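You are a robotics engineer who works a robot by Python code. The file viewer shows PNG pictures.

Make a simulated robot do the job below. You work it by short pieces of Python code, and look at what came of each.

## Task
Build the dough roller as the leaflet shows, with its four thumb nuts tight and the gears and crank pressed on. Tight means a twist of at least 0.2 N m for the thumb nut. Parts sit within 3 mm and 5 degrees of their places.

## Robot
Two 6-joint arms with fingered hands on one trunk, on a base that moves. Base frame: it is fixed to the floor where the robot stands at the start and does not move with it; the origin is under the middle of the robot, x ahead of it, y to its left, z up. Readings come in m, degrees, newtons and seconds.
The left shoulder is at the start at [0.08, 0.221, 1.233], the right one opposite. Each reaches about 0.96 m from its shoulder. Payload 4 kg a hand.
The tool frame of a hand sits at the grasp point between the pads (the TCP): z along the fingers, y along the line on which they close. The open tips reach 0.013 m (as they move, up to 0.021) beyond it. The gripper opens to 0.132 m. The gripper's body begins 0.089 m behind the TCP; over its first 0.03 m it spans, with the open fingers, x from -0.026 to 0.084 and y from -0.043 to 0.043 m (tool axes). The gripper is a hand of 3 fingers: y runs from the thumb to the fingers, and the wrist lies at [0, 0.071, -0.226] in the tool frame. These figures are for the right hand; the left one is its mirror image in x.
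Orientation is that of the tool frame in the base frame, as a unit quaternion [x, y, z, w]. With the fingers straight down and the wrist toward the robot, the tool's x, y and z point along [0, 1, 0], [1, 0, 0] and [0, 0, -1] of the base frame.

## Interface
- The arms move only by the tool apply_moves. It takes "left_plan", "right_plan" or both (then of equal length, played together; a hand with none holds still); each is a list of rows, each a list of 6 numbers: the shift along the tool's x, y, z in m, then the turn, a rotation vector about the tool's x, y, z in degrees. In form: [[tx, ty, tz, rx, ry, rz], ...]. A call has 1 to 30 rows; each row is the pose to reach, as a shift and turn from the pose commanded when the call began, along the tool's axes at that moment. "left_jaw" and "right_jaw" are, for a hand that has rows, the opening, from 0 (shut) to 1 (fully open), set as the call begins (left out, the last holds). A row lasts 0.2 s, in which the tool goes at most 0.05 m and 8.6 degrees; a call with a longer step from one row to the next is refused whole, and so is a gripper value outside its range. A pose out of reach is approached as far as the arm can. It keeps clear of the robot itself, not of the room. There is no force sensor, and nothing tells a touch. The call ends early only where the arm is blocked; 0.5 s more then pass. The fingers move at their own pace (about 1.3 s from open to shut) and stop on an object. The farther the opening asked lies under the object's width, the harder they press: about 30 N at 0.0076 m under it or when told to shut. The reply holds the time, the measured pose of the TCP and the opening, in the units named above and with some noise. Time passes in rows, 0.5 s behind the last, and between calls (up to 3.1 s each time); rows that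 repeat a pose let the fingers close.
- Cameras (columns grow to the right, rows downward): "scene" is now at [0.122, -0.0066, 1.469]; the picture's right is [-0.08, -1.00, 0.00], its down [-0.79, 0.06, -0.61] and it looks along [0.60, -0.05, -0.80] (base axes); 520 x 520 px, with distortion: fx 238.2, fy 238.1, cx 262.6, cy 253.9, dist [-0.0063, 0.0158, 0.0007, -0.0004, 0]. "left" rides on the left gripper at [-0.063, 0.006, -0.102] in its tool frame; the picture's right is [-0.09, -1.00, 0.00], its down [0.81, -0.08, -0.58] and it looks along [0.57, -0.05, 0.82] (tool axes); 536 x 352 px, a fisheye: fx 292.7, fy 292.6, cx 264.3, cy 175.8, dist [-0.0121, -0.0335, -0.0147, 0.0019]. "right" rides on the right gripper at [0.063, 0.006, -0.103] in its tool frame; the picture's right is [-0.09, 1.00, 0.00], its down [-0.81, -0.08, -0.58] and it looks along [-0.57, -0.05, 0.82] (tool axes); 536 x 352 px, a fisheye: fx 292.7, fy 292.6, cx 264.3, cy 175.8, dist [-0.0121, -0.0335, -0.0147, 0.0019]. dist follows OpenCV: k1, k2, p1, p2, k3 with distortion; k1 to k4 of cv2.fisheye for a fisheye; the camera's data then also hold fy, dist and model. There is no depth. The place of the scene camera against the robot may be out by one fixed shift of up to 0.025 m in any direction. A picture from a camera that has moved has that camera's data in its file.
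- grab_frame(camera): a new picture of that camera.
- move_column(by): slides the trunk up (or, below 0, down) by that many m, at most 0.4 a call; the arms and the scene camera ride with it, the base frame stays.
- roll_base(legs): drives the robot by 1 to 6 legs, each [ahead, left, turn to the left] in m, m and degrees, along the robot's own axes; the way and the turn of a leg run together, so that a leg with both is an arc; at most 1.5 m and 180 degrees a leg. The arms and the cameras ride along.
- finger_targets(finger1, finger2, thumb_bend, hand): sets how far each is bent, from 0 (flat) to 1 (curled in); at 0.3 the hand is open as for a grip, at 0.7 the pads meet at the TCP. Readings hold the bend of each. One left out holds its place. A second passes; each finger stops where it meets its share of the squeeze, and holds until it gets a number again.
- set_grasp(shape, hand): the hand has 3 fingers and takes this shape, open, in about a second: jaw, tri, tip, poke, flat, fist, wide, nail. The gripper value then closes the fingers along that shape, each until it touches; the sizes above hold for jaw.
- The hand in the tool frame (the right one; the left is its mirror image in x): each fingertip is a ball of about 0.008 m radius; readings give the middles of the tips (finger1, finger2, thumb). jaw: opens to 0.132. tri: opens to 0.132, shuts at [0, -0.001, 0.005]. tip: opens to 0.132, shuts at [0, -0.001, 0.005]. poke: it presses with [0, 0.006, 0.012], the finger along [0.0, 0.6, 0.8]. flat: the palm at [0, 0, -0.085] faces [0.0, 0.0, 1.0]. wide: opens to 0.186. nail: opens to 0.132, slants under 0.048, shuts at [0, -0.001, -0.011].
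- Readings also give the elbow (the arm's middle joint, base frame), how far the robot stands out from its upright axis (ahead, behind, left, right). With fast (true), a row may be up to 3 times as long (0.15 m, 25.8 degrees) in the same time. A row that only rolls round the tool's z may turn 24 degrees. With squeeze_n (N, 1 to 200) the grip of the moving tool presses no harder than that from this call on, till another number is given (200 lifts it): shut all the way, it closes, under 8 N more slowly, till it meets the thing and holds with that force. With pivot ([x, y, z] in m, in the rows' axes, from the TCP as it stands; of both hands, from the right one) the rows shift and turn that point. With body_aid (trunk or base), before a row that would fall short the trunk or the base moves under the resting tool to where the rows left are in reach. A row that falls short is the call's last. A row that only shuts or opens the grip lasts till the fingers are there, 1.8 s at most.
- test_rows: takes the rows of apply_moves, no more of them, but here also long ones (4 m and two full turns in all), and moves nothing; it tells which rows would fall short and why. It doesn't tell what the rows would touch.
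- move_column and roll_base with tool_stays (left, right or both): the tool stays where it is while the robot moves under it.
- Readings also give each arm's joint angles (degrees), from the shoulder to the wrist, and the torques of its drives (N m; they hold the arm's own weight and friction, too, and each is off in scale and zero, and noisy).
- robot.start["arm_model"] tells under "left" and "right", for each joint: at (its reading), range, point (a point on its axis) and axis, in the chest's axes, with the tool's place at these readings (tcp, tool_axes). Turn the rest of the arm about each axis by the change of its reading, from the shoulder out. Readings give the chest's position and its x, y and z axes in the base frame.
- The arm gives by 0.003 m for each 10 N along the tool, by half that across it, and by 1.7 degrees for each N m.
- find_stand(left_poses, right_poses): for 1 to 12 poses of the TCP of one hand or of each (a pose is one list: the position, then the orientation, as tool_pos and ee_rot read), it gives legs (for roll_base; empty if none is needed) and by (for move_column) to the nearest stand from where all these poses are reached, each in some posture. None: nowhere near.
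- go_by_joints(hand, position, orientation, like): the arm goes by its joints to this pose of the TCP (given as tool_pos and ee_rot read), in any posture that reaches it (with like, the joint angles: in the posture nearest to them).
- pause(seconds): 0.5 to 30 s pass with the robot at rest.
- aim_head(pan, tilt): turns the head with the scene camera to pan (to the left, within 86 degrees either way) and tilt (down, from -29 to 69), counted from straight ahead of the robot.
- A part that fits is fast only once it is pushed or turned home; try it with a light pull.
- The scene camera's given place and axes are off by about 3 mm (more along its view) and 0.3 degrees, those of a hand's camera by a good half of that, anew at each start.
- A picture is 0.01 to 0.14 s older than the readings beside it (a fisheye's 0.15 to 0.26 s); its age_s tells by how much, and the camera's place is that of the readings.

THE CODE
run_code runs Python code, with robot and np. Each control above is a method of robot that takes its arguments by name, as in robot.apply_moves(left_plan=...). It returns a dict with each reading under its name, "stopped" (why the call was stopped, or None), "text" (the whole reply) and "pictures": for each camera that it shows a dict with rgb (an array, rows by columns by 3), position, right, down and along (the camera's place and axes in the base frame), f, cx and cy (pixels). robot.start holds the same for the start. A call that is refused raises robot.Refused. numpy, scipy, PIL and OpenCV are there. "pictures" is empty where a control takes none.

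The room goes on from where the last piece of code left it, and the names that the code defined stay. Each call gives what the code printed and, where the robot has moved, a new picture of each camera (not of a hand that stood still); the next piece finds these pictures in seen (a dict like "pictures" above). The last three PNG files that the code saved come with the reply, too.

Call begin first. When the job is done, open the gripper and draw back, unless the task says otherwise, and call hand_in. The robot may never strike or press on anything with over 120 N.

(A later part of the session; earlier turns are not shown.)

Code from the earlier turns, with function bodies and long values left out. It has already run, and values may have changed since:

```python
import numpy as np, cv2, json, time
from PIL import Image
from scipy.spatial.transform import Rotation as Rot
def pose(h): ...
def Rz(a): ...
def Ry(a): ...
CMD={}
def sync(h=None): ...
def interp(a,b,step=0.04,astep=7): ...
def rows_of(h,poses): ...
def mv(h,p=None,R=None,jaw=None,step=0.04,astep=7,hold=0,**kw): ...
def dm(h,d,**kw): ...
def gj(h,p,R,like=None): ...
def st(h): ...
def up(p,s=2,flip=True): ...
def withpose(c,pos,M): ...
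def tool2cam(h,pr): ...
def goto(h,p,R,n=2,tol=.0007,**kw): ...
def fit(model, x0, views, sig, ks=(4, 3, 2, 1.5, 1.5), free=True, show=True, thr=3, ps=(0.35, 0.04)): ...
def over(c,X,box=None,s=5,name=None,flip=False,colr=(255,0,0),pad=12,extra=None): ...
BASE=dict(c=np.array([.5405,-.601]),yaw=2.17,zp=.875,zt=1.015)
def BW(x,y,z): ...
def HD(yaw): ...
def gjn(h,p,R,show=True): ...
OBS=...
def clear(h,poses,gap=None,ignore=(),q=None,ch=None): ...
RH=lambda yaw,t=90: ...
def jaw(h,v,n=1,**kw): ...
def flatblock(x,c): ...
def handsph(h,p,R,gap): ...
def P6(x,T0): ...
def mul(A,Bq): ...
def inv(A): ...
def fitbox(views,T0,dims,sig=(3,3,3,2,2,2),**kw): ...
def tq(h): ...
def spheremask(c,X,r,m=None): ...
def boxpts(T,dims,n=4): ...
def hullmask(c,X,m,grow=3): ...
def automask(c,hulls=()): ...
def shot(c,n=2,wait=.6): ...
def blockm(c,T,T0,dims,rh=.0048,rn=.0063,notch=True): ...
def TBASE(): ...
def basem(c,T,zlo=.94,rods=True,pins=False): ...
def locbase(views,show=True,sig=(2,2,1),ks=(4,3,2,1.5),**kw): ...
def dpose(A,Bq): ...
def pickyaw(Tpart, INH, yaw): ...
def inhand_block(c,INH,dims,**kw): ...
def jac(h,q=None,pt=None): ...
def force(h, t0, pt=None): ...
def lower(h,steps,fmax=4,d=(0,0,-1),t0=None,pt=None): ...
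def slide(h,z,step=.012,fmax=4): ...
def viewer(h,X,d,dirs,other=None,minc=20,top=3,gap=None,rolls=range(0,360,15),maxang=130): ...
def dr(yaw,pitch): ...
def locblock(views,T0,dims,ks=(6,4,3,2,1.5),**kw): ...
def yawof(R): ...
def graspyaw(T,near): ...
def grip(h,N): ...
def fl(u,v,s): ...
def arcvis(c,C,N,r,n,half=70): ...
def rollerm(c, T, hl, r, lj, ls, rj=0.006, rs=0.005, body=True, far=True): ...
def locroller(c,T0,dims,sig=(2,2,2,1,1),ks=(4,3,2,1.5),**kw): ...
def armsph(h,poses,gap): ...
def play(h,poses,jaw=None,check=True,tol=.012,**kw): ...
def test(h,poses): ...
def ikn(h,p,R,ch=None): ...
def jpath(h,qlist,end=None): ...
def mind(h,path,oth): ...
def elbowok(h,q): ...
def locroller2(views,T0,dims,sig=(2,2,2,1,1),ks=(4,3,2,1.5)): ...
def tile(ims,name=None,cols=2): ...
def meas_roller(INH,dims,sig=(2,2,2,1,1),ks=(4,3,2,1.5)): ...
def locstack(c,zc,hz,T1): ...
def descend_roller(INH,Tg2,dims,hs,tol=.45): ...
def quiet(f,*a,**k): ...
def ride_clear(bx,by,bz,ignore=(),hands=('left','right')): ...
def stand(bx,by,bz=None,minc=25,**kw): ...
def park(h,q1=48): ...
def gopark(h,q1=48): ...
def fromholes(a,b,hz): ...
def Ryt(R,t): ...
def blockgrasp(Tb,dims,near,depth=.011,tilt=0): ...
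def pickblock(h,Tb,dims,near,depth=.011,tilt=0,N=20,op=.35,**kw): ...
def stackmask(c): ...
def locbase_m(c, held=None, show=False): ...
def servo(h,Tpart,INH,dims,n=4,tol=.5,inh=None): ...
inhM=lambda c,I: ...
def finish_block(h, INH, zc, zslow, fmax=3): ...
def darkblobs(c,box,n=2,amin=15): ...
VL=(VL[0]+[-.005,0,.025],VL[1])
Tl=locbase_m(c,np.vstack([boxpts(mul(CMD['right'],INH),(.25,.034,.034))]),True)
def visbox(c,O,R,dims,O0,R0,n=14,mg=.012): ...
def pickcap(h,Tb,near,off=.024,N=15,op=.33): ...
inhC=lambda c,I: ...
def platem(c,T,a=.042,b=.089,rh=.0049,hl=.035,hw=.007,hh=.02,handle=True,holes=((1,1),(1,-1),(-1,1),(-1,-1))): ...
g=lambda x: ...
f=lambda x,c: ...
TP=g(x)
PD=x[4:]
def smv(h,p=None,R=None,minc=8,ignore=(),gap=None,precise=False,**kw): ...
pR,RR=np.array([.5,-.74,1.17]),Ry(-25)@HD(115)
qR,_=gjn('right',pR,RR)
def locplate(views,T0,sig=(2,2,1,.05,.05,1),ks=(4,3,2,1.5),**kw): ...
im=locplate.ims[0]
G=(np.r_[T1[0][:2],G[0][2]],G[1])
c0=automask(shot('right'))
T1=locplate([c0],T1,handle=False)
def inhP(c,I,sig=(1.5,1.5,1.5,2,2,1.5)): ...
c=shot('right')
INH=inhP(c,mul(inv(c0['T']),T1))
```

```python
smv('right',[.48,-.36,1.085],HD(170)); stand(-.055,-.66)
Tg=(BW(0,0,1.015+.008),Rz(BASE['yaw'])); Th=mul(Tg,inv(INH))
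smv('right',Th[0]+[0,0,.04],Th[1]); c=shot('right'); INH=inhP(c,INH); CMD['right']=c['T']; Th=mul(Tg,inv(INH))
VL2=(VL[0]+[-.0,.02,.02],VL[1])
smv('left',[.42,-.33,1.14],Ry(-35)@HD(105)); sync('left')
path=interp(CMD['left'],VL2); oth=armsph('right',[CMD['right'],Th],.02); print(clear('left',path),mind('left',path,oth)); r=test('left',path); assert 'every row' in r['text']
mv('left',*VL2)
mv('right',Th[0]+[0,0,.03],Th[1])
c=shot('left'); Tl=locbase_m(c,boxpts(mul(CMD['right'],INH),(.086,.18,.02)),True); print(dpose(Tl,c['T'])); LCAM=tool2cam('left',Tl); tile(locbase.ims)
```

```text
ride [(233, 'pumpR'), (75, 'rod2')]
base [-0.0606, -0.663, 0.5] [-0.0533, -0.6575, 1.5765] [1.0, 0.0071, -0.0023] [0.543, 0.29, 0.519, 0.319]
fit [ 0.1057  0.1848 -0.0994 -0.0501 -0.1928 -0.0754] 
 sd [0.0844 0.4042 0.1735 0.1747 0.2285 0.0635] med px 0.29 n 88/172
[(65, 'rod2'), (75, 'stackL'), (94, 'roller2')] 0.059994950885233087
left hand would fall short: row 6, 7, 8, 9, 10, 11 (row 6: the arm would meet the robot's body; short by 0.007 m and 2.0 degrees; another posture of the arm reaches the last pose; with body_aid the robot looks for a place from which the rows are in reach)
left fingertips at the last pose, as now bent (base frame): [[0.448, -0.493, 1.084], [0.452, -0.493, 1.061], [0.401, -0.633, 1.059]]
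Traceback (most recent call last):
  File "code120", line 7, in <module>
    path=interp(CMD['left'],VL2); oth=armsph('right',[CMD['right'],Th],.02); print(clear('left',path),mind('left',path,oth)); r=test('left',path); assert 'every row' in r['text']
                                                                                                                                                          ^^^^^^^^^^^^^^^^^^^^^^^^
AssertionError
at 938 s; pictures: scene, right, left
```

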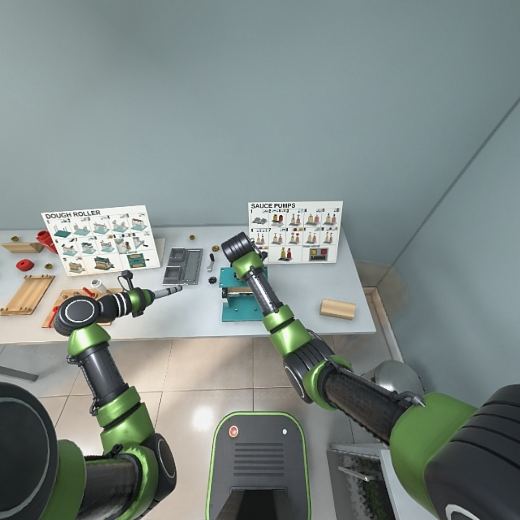

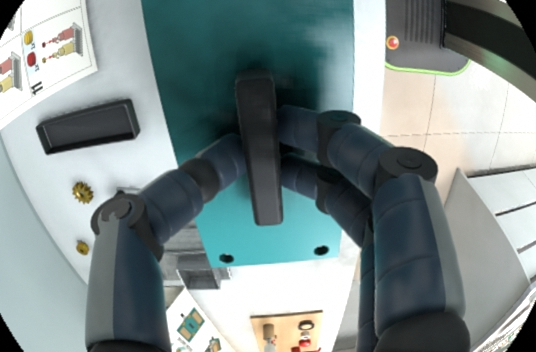

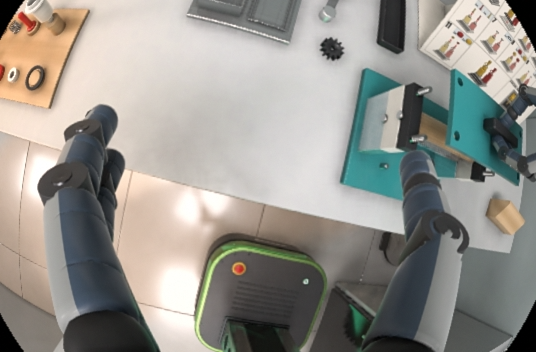

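```python
import inspect
print(INH, Tg, Th)
print(pose('right'), pose('left'))
print(OBS)
```

```text
(array([-0.0004, -0.0008,  0.0148]), array([[ 0.005 , -1.    , -0.006 ],
       [-0.9995, -0.0052,  0.0326],
       [-0.0326,  0.0058, -0.9995]])) (array([ 0.5405, -0.601 ,  1.023 ]), array([[ 0.9993, -0.0379,  0.    ],
       [ 0.0379,  0.9993,  0.    ],
       [ 0.    ,  0.    ,  1.    ]])) (array([ 0.5402, -0.6015,  1.0378]), array([[ 0.0428, -0.9985, -0.0328],
       [-0.9991, -0.043 ,  0.0046],
       [-0.006 ,  0.0326, -0.9995]]))
(array([ 0.539 , -0.6019,  1.0792]), array([[ 0.0409, -0.9988, -0.0284],
       [-0.9991, -0.0411,  0.0051],
       [-0.0062,  0.0282, -0.9996]])) (array([ 0.4186, -0.3335,  1.1402]), array([[-0.7888, -0.2128,  0.5767],
       [-0.2596,  0.9657,  0.0013],
       [-0.5572, -0.1487, -0.817 ]]))
{'pumpR': ((0.553, -0.005), 0, (0.02, 0.02), 0.995), 'boardR': ((0.51, 0.1), 2, (0.09, 0.14), 0.875), 'boardRs': ((0.53, 0.13), 2, (0.06, 0.09), 0.93), 'stand': ((0.735, -0.28), 2, (0.11, 0.075), 0.905), 'tray': ((0.79, -0.525), 2, (0.09, 0.032), 0.88), 'botR': ((0.83, 0.39), 2, (0.035, 0.035), 0.995), 'botY': ((0.64, 0.72), 2, (0.04, 0.04), 0.995), 'boardY': ((0.49, 0.73), 2, (0.09, 0.14), 0.93), 'pumpY': ((0.53, 0.82), 0, (0.02, 0.02), 0.995), 'capR': ((0.72, 0.47), 0, (0.03, 0.03), 0.895), 'capY': ((np.float64(0.6329420942463823), np.float64(0.6039556983756881)), 0, (0.024, 0.024), 0.89), 'cradle': ((0.562, 0.358), 2, (0.095, 0.058), 0.868), 'crank': ((0.735, -0.4), 0, (0.04, 0.015), 0.92), 'ramp2': ((0.49, -0.99), 2, (0.03, 0.07), 0.92), 'ramp1': ((0.83, 0.54), 2, (0.03, 0.07), 0.92), 'plate': ((0.5405, -0.601), 2.2, (0.095, 0.1), 0.876), 'rod0': ((np.float64(0.5674493190965002), np.float64(-0.5199214319302874)), 0, (0.004, 0.004), 1.015), 'rod1':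 ((np.float64(0.5735076536580642), np.float64(-0.679806692609126)), 0, (0.004, 0.004), 1.015), 'rod2': ((np.float64(0.5074923463419357), np.float64(-0.522193307390874)), 0, (0.004, 0.004), 1.015), 'rod3': ((np.float64(0.5135506809034998), np.float64(-0.6820785680697126)), 0, (0.004, 0.004), 1.015), 'stackL': ((np.float64(0.5374708327192179), np.float64(-0.5210573696605807)), 2.2, (0.042, 0.009), 0.992), 'stackR': ((np.float64(0.543529167280782), np.float64(-0.6809426303394193)), 2.2, (0.042, 0.009), 0.992), 'roller': ((np.float64(0.5411058334561564), np.float64(-0.6169885260678838)), 2.2, (0.016, 0.106), 0.954), 'roller2': ((np.float64(0.5407650521370684), np.float64(-0.6079949801546992)), 2.2, (0.016, 0.098), 0.988)}
at 938 s; pictures: none, as the robot has not moved
```

```python
cr=shot('right'); cl=shot('left'); cs=shot('scene')
tile([up(cr['rgb'],1.8) if False else Image.fromarray(cr['rgb']).resize((965,634),Image.LANCZOS),Image.fromarray(cl['rgb']).resize((965,634),Image.LANCZOS),Image.fromarray(cs['rgb']).resize((780,780),Image.LANCZOS)])
```

```text
at 940 s; pictures: scene, v051.png
```

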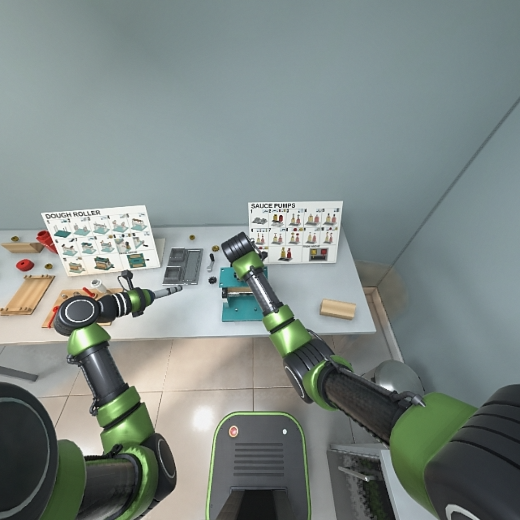

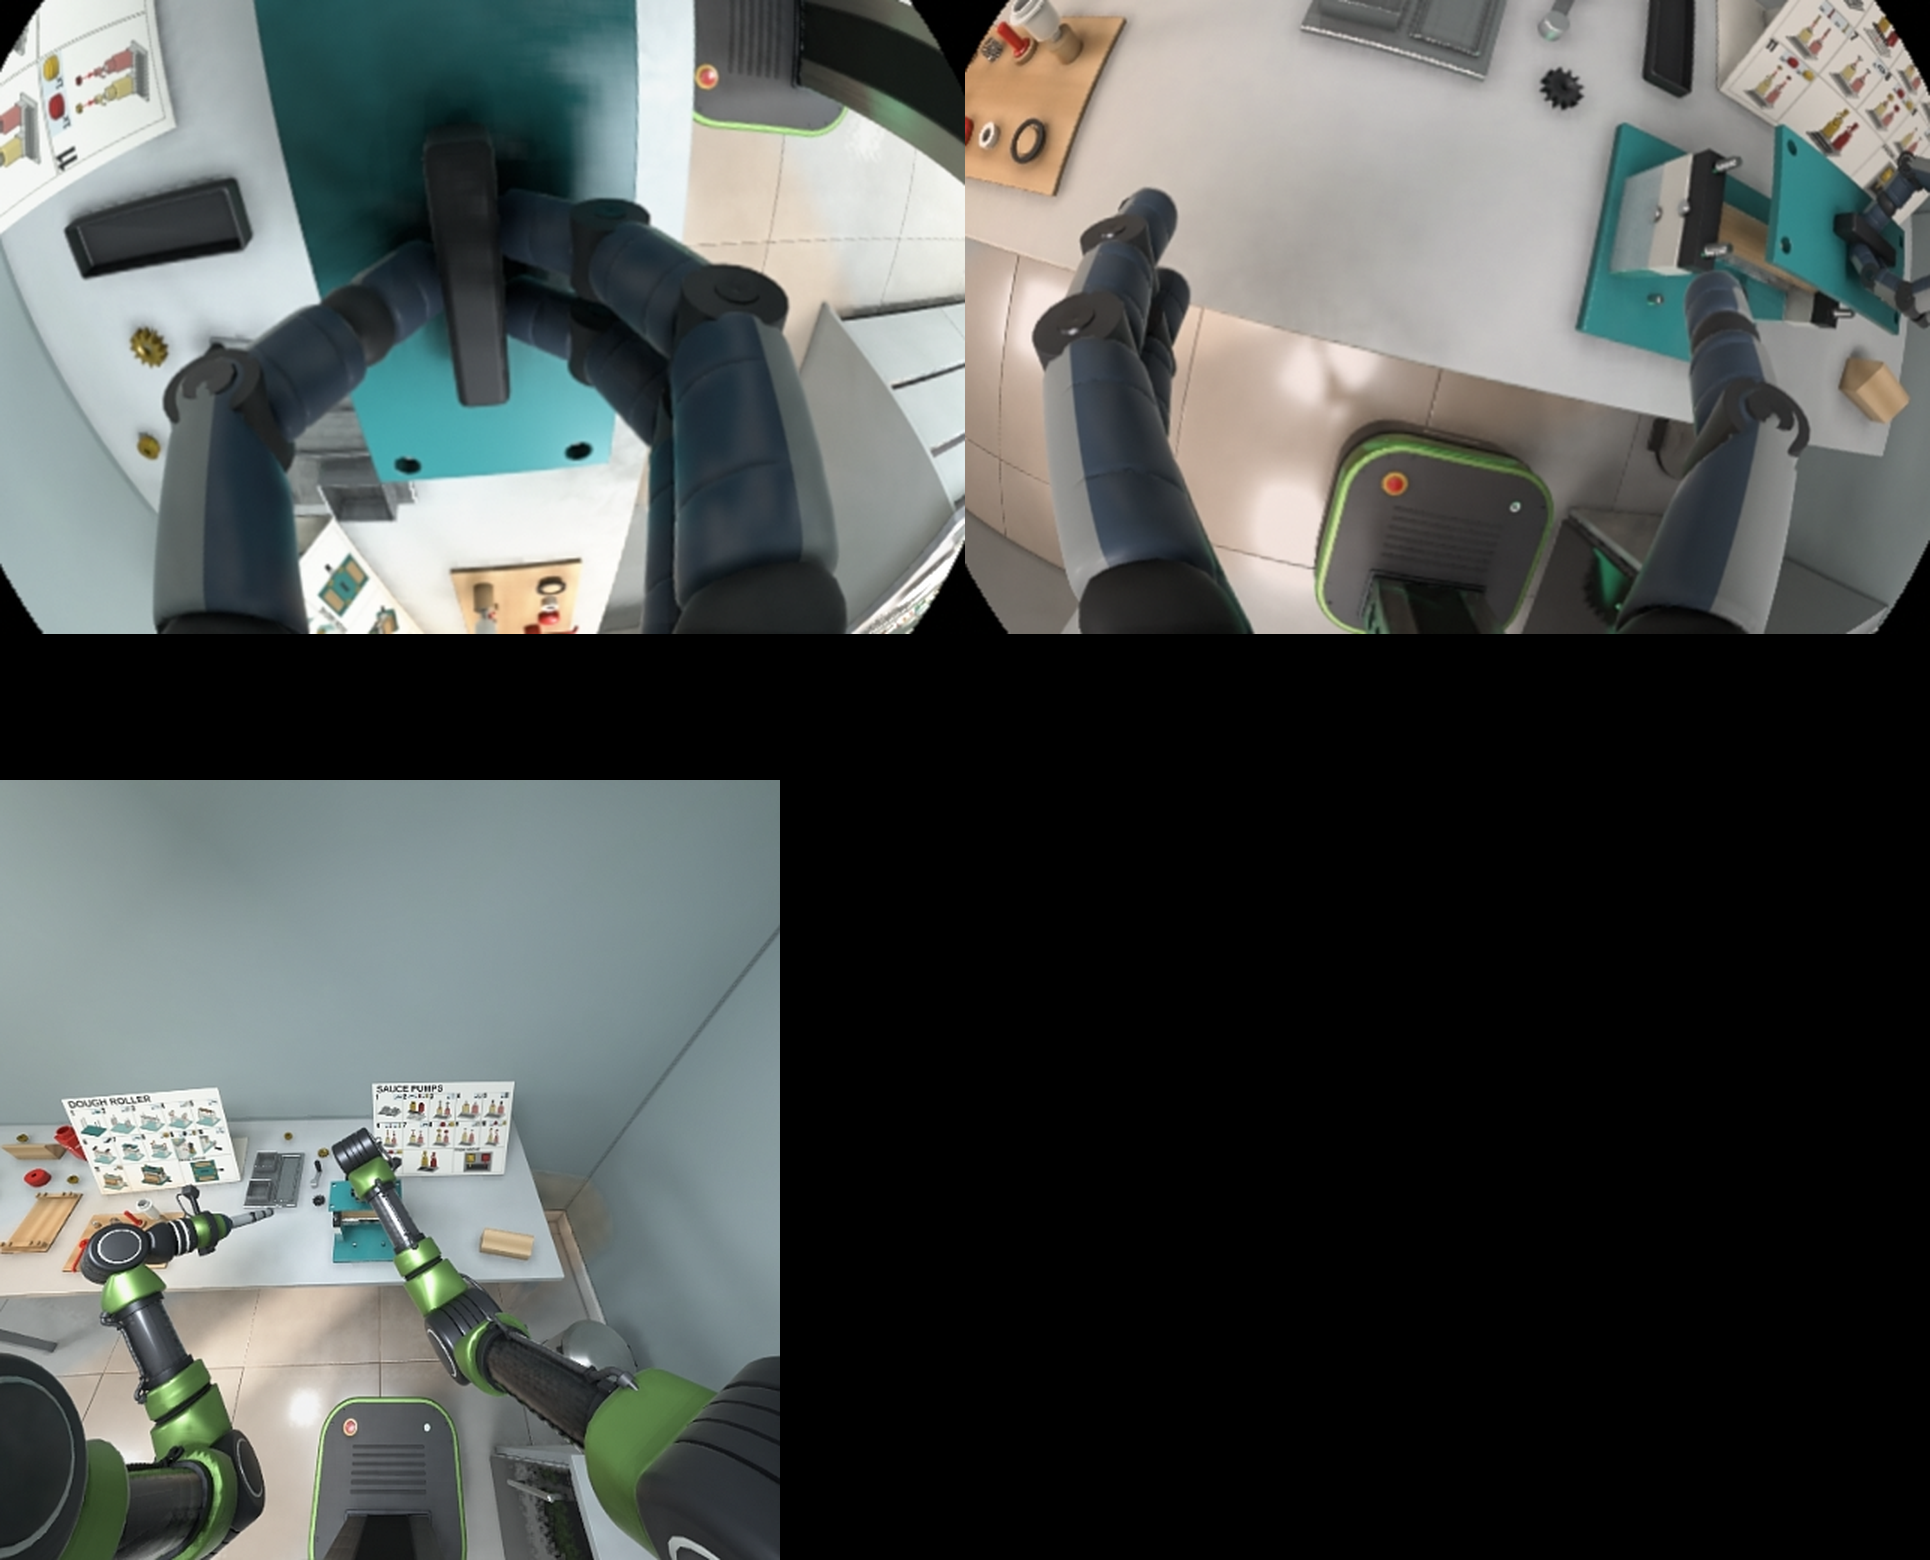

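```python
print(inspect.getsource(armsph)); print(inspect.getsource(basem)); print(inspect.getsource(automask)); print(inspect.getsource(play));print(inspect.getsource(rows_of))
print(VL)
X=BW(0,0.03,1.01)
oth=armsph('right')
cands=viewer('left',X,0.24,[(0.5,-0.6,-0.6),(0.6,-0.5,-0.5),(0.3,-0.7,-0.6),(0.7,-0.4,-0.45),(0.1,-0.8,-0.6)],other=oth,minc=35,top=8,maxang=80)
```

```text
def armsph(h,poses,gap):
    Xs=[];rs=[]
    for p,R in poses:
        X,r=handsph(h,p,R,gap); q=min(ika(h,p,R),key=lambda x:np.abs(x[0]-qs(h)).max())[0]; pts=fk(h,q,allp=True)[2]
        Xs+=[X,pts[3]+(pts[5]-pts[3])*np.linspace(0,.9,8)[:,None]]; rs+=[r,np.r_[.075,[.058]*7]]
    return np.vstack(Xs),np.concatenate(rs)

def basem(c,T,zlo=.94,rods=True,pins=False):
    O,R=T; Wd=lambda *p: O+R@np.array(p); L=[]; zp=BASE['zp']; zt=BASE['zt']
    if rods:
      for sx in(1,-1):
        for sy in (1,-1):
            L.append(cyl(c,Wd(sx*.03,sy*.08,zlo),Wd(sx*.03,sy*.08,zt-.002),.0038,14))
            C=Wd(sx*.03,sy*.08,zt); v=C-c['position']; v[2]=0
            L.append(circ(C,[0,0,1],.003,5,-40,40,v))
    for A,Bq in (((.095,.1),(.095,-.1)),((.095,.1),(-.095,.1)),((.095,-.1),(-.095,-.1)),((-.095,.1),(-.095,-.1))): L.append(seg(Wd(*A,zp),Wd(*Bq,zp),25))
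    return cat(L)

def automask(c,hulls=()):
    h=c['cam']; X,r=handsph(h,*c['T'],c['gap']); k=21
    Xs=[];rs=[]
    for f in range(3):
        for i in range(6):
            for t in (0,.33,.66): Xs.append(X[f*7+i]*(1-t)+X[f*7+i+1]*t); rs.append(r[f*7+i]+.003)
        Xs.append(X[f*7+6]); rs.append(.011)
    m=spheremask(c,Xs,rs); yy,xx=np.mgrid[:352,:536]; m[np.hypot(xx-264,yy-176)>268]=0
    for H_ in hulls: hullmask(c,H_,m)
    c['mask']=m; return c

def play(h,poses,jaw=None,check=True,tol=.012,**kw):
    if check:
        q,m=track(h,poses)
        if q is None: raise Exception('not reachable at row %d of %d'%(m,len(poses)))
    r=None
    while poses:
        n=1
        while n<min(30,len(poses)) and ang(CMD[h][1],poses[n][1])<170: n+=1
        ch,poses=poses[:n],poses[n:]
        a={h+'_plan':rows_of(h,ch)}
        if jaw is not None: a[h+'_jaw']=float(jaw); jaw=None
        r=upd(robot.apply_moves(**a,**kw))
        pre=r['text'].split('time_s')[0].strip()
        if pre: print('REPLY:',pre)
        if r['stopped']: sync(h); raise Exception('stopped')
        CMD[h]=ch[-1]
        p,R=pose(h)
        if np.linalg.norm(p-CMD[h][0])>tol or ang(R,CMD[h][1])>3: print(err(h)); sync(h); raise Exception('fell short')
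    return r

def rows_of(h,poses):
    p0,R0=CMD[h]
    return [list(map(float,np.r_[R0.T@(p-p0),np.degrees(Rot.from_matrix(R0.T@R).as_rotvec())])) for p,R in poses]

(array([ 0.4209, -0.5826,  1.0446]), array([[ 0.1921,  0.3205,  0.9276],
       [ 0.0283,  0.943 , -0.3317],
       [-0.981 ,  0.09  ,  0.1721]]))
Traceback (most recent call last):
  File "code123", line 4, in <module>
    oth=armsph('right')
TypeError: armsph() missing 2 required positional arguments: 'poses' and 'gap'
at 940 s; pictures: none, as the robot has not moved
```

```python
X=BW(0,0.03,1.01)
oth=armsph('right',[CMD['right'],Th],0.012)
cands=viewer('left',X,0.24,[(0.5,-0.6,-0.6),(0.6,-0.5,-0.5),(0.3,-0.7,-0.6),(0.7,-0.4,-0.45),(0.1,-0.8,-0.6),(0.8,-0.3,-0.4)],other=oth,minc=35,top=8,maxang=80)
for p,R in cands[:4]:
    print(p, R[:,2]); r=test('left',[(p,R)])
```

```text
[ 0.5336 -0.4745  1.0785] 46 (44, 'other') [ 0.0995 -0.796  -0.597 ] 255 42
[ 0.5326 -0.4737  1.0773] 42 (54, 'other') [ 0.0995 -0.796  -0.597 ] 240 46
[ 0.5342 -0.4755  1.0799] 34 (38, 'other') [ 0.0995 -0.796  -0.597 ] 270 43
[ 0.5313 -0.4731  1.0763] 43 (63, 'rod2') [ 0.0995 -0.796  -0.597 ] 225 54
[ 0.5052 -0.4809  1.079 ] 26 (62, 'other') [ 0.3094 -0.722  -0.6189] 225 64
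[ 0.5297 -0.4728  1.0756] 27 (64, 'rod2') [ 0.0995 -0.796  -0.597 ] 210 65
[ 0.5079 -0.4816  1.0811] 23 (40, 'other') [ 0.3094 -0.722  -0.6189] 255 45
[ 0.453  -0.5206  1.0735] 27 (47, 'other') [ 0.7581 -0.4332 -0.4874] 0 73
[ 0.5336 -0.4745  1.0785] [ 0.6217 -0.4914 -0.6099]
every row is in reach
left fingertips at the last pose, as now bent (base frame): [[0.527, -0.423, 1.023], [0.509, -0.438, 1.017], [0.557, -0.52, 1.133]]
[ 0.5326 -0.4737  1.0773] [ 0.5535 -0.4165 -0.7212]
every row is in reach
left fingertips at the last pose, as now bent (base frame): [[0.507, -0.427, 1.024], [0.491, -0.444, 1.022], [0.573, -0.513, 1.126]]
[ 0.5342 -0.4755  1.0799] [ 0.653  -0.5772 -0.4904]
every row is in reach
left fingertips at the last pose, as now bent (base frame): [[0.547, -0.423, 1.026], [0.529, -0.435, 1.016], [0.538, -0.524, 1.136]]
[ 0.5313 -0.4731  1.0763] [ 0.4532 -0.3575 -0.8166]
every row is in reach
left fingertips at the last pose, as now bent (base frame): [[0.488, -0.433, 1.029], [0.475, -0.453, 1.031], [0.587, -0.504, 1.116]]
at 940 s; pictures: scene
```

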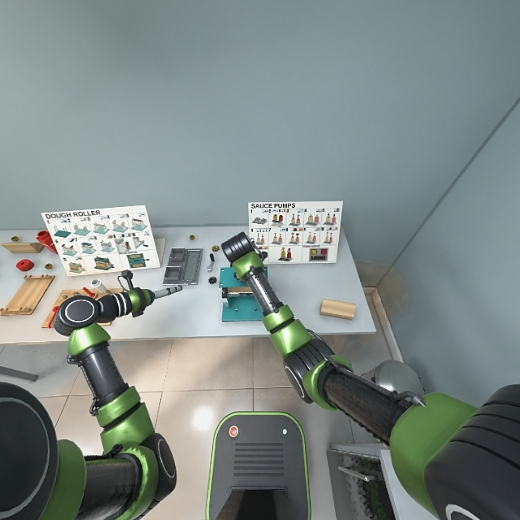

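```python
INH=inhP(shot('right'),INH); Th=mul(Tg,inv(INH)); sync('right')
mv('right',Th[0]+[0,0,.007],Th[1],step=.015)
p,R=cands[1]; p=p+[0,.015,0]
smv('left',p,R,minc=20)
cl=shot('left'); cr=shot('right')
tile([Image.fromarray(cr['rgb']).resize((965,634),Image.LANCZOS),Image.fromarray(cl['rgb']).resize((965,634),Image.LANCZOS)])
```

```text
fit [ 0.0008 -0.0751  0.0215  0.0399  0.0483  0.0133] 
 sd [0.0817 0.4095 0.1716 0.1749 0.2194 0.0637] med px 0.27 n 88/172
at 945 s; pictures: scene, right, left, v052.png
```

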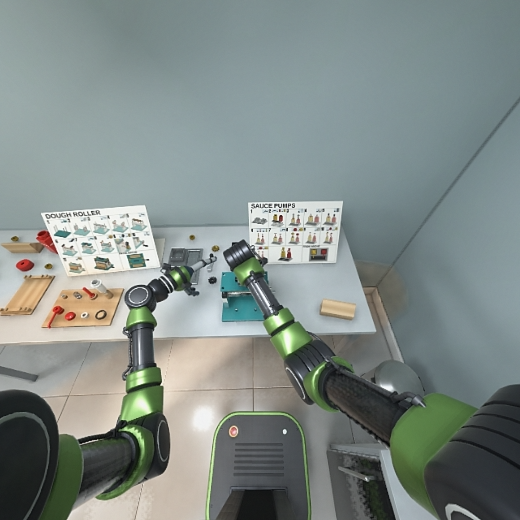

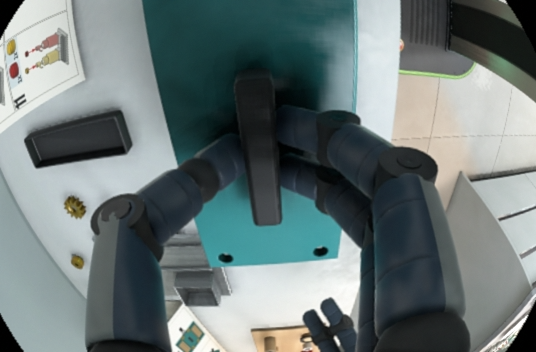

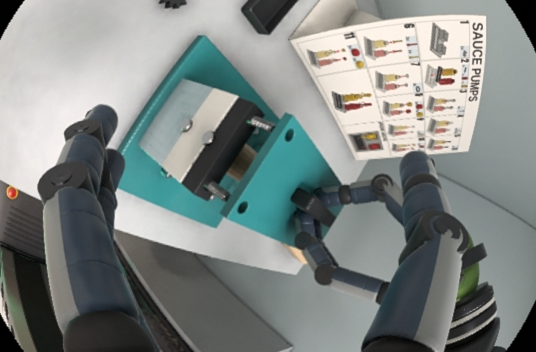

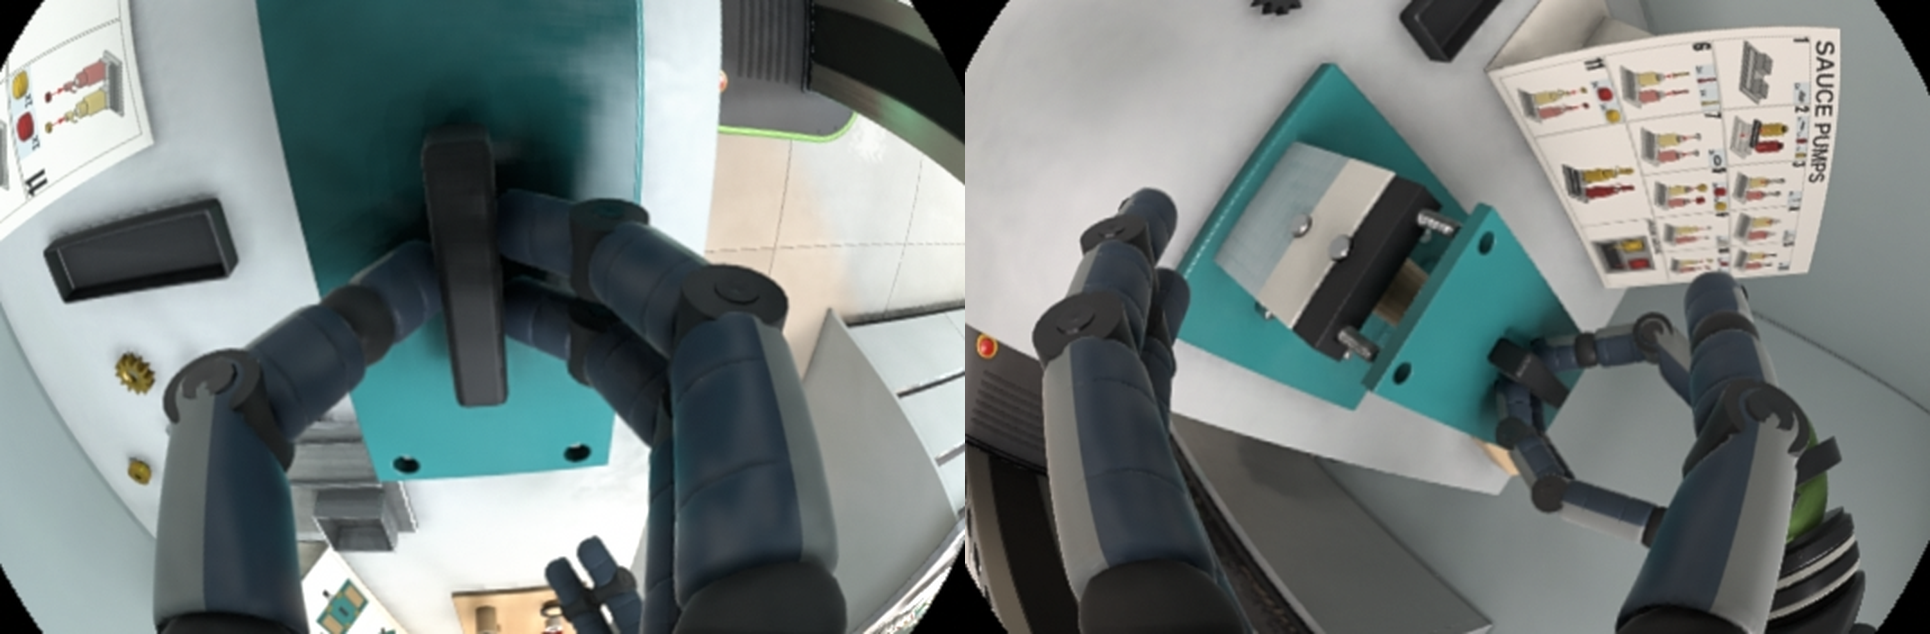

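```python
def relplate(show=True):
    global INH
    cr=shot('right'); INH=inhP(cr,INH); Tp=mul(cr['T'],INH)
    cl=shot('left')
    hp=boxpts((Tp[0]-[0,0,.004],Tp[1]),(.044,.091,.006))
    Tt=locbase_m(cl,hp,show=True); im1=locbase.ims[0]
    c2=withpose(cl,*tool2cam('left',Tt)); c2['T']=Tt
    X,r=handsph('right',*cr['T'],cr['gap'])
    automask(c2); c2['mask']=np.minimum(c2['mask'],spheremask(c2,X,r+.003))
    Tl=locplate([c2],Tp,(2,2,1,.3,.3,.6),handle=False,holes=((1,1),(-1,1)))
    print('base',dpose(locbase.T,TBASE())); print('right says',dpose(Tp,Tg)); print('left says',dpose(Tl,Tg))
    if show: tile([im1,locplate.ims[0]])
    return Tp,Tl
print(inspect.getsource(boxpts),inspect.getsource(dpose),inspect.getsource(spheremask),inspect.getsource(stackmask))
Tp,Tl=relplate()
```

```text
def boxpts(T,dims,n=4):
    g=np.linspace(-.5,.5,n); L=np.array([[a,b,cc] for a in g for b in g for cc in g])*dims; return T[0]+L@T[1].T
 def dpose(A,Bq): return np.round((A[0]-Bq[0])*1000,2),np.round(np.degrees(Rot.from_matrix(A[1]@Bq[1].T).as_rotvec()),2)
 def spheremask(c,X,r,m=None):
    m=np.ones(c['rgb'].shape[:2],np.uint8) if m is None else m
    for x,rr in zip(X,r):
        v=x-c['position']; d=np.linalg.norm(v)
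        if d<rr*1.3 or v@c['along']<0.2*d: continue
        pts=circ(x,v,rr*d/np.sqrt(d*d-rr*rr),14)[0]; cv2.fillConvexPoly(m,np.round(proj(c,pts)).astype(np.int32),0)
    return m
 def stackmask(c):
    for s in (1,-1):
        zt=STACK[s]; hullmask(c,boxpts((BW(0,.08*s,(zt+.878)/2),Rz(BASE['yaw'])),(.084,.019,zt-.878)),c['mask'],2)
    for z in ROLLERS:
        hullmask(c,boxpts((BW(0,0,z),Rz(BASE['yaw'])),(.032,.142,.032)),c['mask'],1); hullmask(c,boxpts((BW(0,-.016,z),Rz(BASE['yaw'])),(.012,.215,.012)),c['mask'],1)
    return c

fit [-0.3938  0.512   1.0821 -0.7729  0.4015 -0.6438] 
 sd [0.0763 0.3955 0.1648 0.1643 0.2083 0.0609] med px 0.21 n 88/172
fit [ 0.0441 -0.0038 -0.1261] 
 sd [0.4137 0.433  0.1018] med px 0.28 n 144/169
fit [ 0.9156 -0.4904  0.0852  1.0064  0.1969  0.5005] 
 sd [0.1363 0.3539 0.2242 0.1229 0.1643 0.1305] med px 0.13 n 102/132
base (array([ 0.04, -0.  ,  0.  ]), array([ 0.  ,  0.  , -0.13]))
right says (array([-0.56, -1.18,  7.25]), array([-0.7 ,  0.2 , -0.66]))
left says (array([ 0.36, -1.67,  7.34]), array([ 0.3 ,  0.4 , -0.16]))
at 946 s; pictures: scene, v053.png
```

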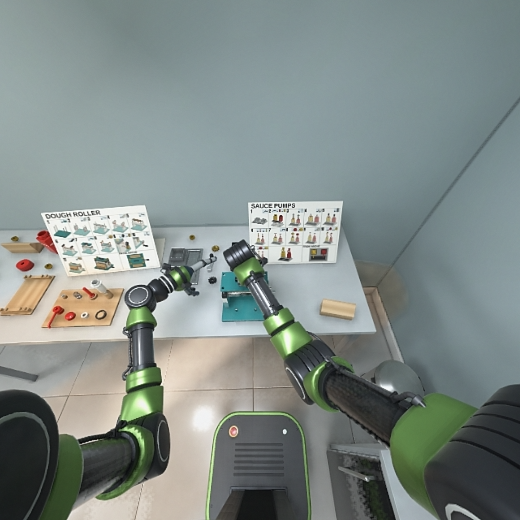

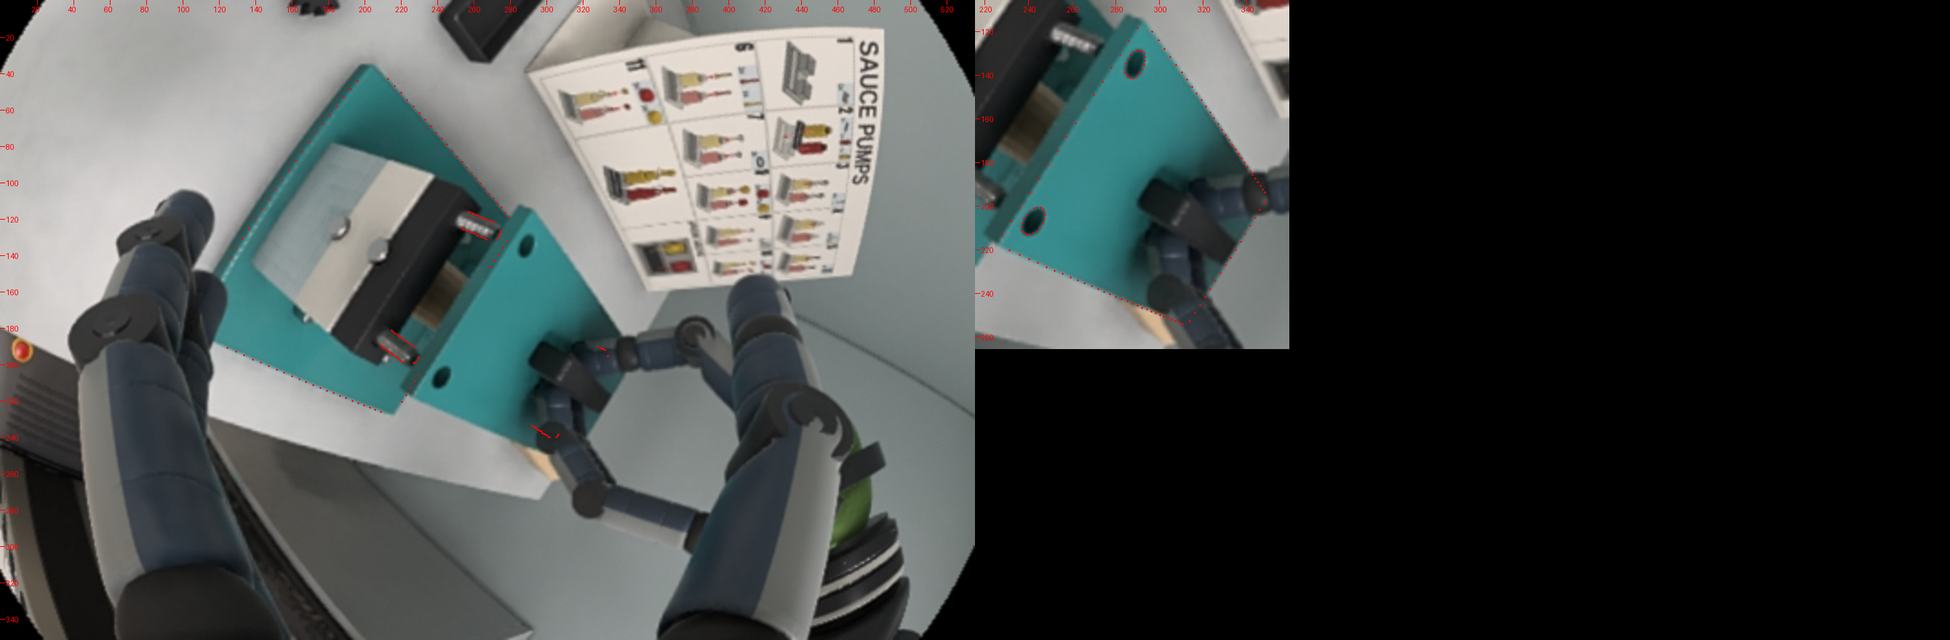

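```python
def blend(A,B,w=.6):
    d=Rot.from_matrix(B[1]@A[1].T).as_rotvec(); return (A[0]*(1-w)+B[0]*w, Rot.from_rotvec(d*w).as_matrix()@A[1])
def corr(h,Tnow,Twant,**kw):
    T=mul(Twant,mul(inv(Tnow),CMD[h])); mv(h,*T,**kw)
corr('right',blend(Tp,Tl),(Tg[0]+[0,0,.0025],Tg[1]),step=.004)
Tp,Tl=relplate()
```

```text
fit [-0.1662  0.0687  0.431  -0.3039 -0.029  -0.113 ] 
 sd [0.0744 0.3864 0.1606 0.1588 0.2031 0.0584] med px 0.23 n 88/172
fit [ 0.1605 -0.7027  0.2227] 
 sd [0.4109 0.4287 0.0991] med px 0.24 n 149/177
fit [ 0.6183  0.1485 -0.2291  1.0781  0.2029  0.2911] 
 sd [0.1372 0.3604 0.255  0.1644 0.1735 0.1315] med px 0.16 n 102/132
base (array([ 0.16, -0.7 ,  0.  ]), array([0.  , 0.  , 0.22]))
right says (array([-0.89,  0.53,  2.68]), array([-1.05,  0.26, -0.24]))
left says (array([-0.27,  0.67,  2.45]), array([0.03, 0.46, 0.06]))
at 948 s; pictures: scene, right, v054.png
```

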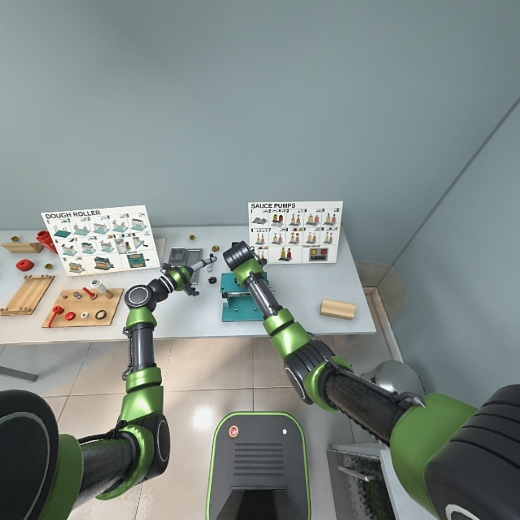

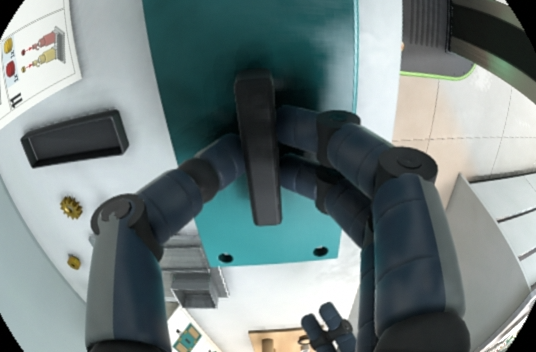

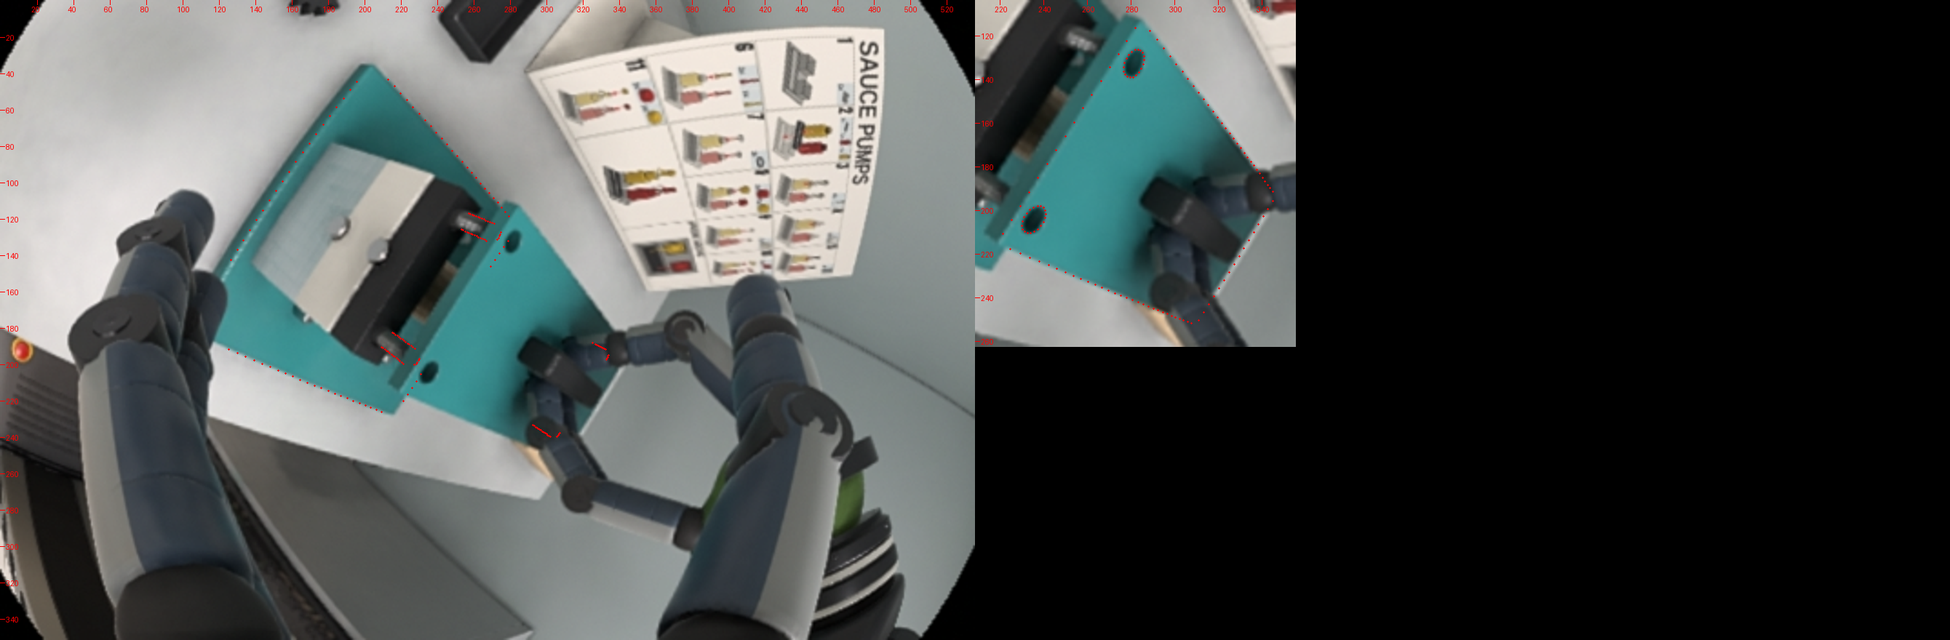

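```python
dm('right',[.0003,-.0004,-.001],step=.004)
ok=lower('right',[.002,.002,.002,.002],fmax=3)
Tp,Tl=relplate()
```

```text
z 1.0370 err [-0.5 -1.  -2. ] F [ 0.2 -0.8 -0.5] [ 0.07 -0.01  0.02]
z 1.0350 err [-0.9 -0.9 -1.1] F [ 0.2 -0.6  0.7] [0.07 0.08 0.04]
z 1.0330 err [-0.2 -2.4 -0.1] F [-0.2 -0.  -0.2] [ 0.01 -0.03 -0.01]
z 1.0310 err [ 0.9 -1.3 -0.9] F [-0.7 -0.3  0.2] [0.09 0.01 0.03]
fit [-0.2973 -0.4673  0.6699 -0.2832 -0.0323 -0.3372] 
 sd [0.0779 0.3874 0.1748 0.1657 0.193  0.0605] med px 0.19 n 88/172
fit [ 0.4697 -0.3688  0.2592] 
 sd [0.4127 0.4385 0.102 ] med px 0.27 n 137/194
fit [ 0.0995  0.1558 -1.7791  1.1918  0.3279  0.4176] 
 sd [0.1442 0.3595 0.2748 0.1695 0.1801 0.1375] med px 0.15 n 105/132
base (array([ 0.47, -0.37,  0.  ]), array([0.  , 0.  , 0.26]))
right says (array([ 0.34,  0.23, -5.46]), array([-1.34,  0.21, -0.61]))
left says (array([ 0.44,  0.39, -7.24]), array([-0.15,  0.54, -0.18]))
at 952 s; pictures: scene, right, v055.png
```

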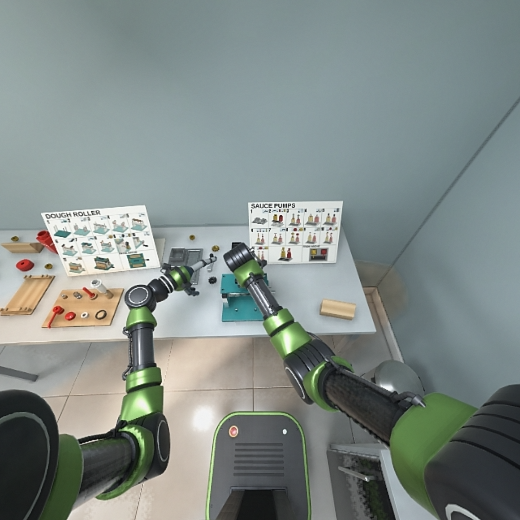

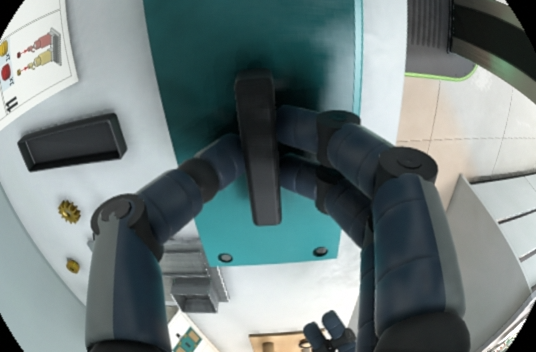

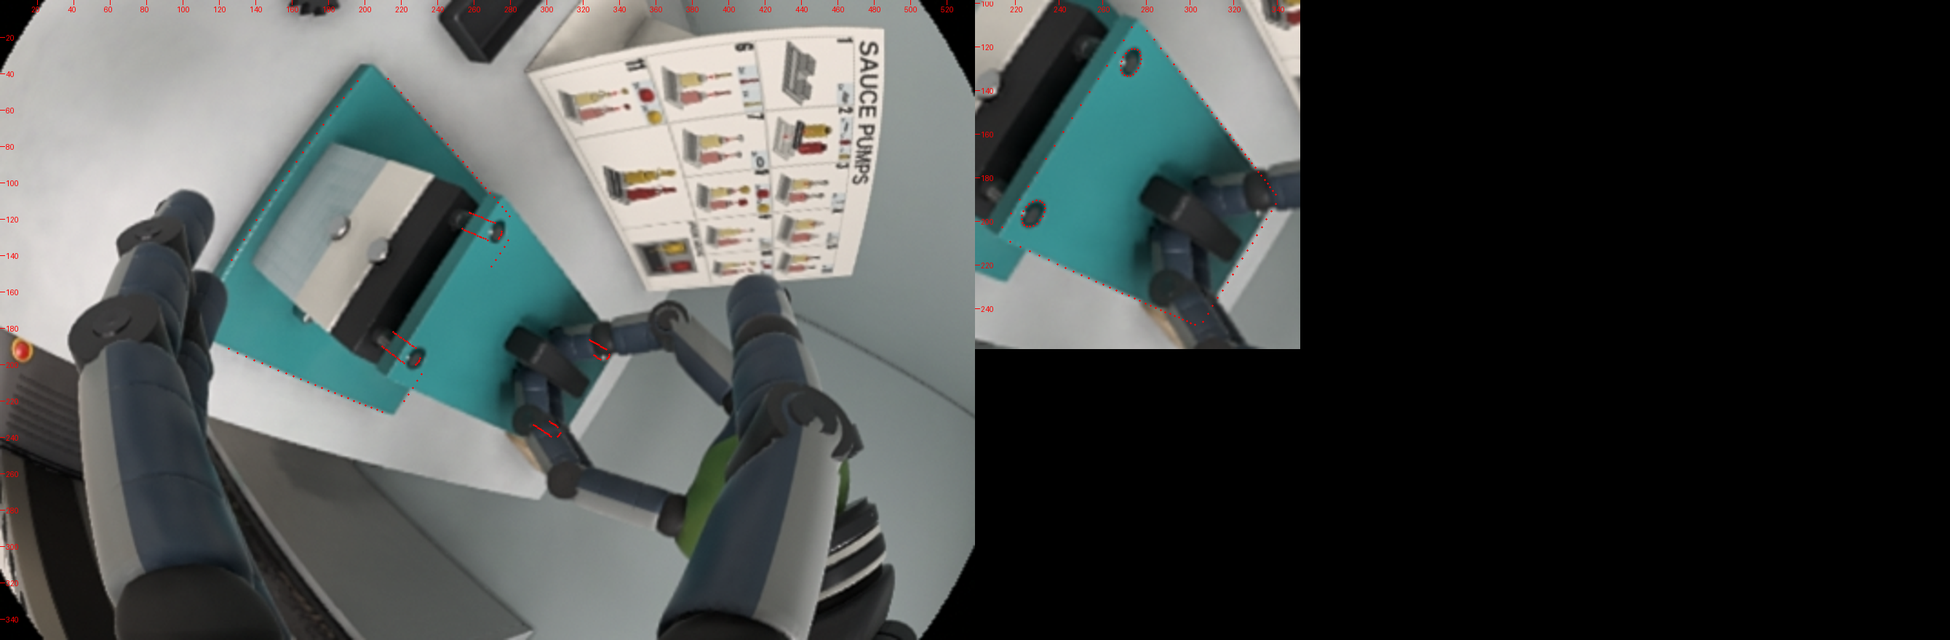

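```python
ok=lower('right',[.004,.004,.003,.002,.002,.001,.001,.001,.001],fmax=4)
cr=shot('right'); INH=inhP(cr,INH); print(dpose(mul(cr['T'],INH),(BW(0,0,1.0),Tg[1])))
```

```text
z 1.0270 err [-0.2 -0.6 -1.1] F [-0.9 -0.3  0.6] [ 0.01 -0.02  0.07]
z 1.0230 err [ 0.6  0.4 -0.6] F [-0.6 -0.3  0.7] [0.04 0.02 0.04]
z 1.0200 err [-1.  -1.4 -0.7] F [-0.9 -0.4  0.9] [ 0.04 -0.03  0.02]
z 1.0180 err [-0.9 -0.6 -1.5] F [-0.8 -0.   0.3] [0.02 0.02 0.07]
z 1.0160 err [ 0.1 -0.6  0.4] F [-0.9 -0.7  1.2] [0.11 0.1  0.08]
z 1.0150 err [ 0.1 -0.6  1.1] F [-1.4 -0.4  1.6] [0.05 0.01 0.05]
z 1.0140 err [ 0.1 -1.3  0.6] F [-1.3 -0.2  1.9] [0.03 0.02 0.09]
z 1.0130 err [ 0.  -1.3  1.1] F [-1.3 -0.3  3.6] [0.04 0.05 0.07]
z 1.0120 err [ 0.6 -1.5  3.3] F [-1.1 -0.5  5.7] [0.05 0.05 0.06]
contact
fit [ 0.9804 -0.1549 -2.1076  1.3255 -0.0183  0.6031] 
 sd [0.08   0.3765 0.1618 0.1687 0.2487 0.0599] med px 0.23 n 85/172
(array([ 1.36, -0.46,  0.35]), array([ 0.01, -0.04,  0.01]))
at 957 s; pictures: scene, right
```

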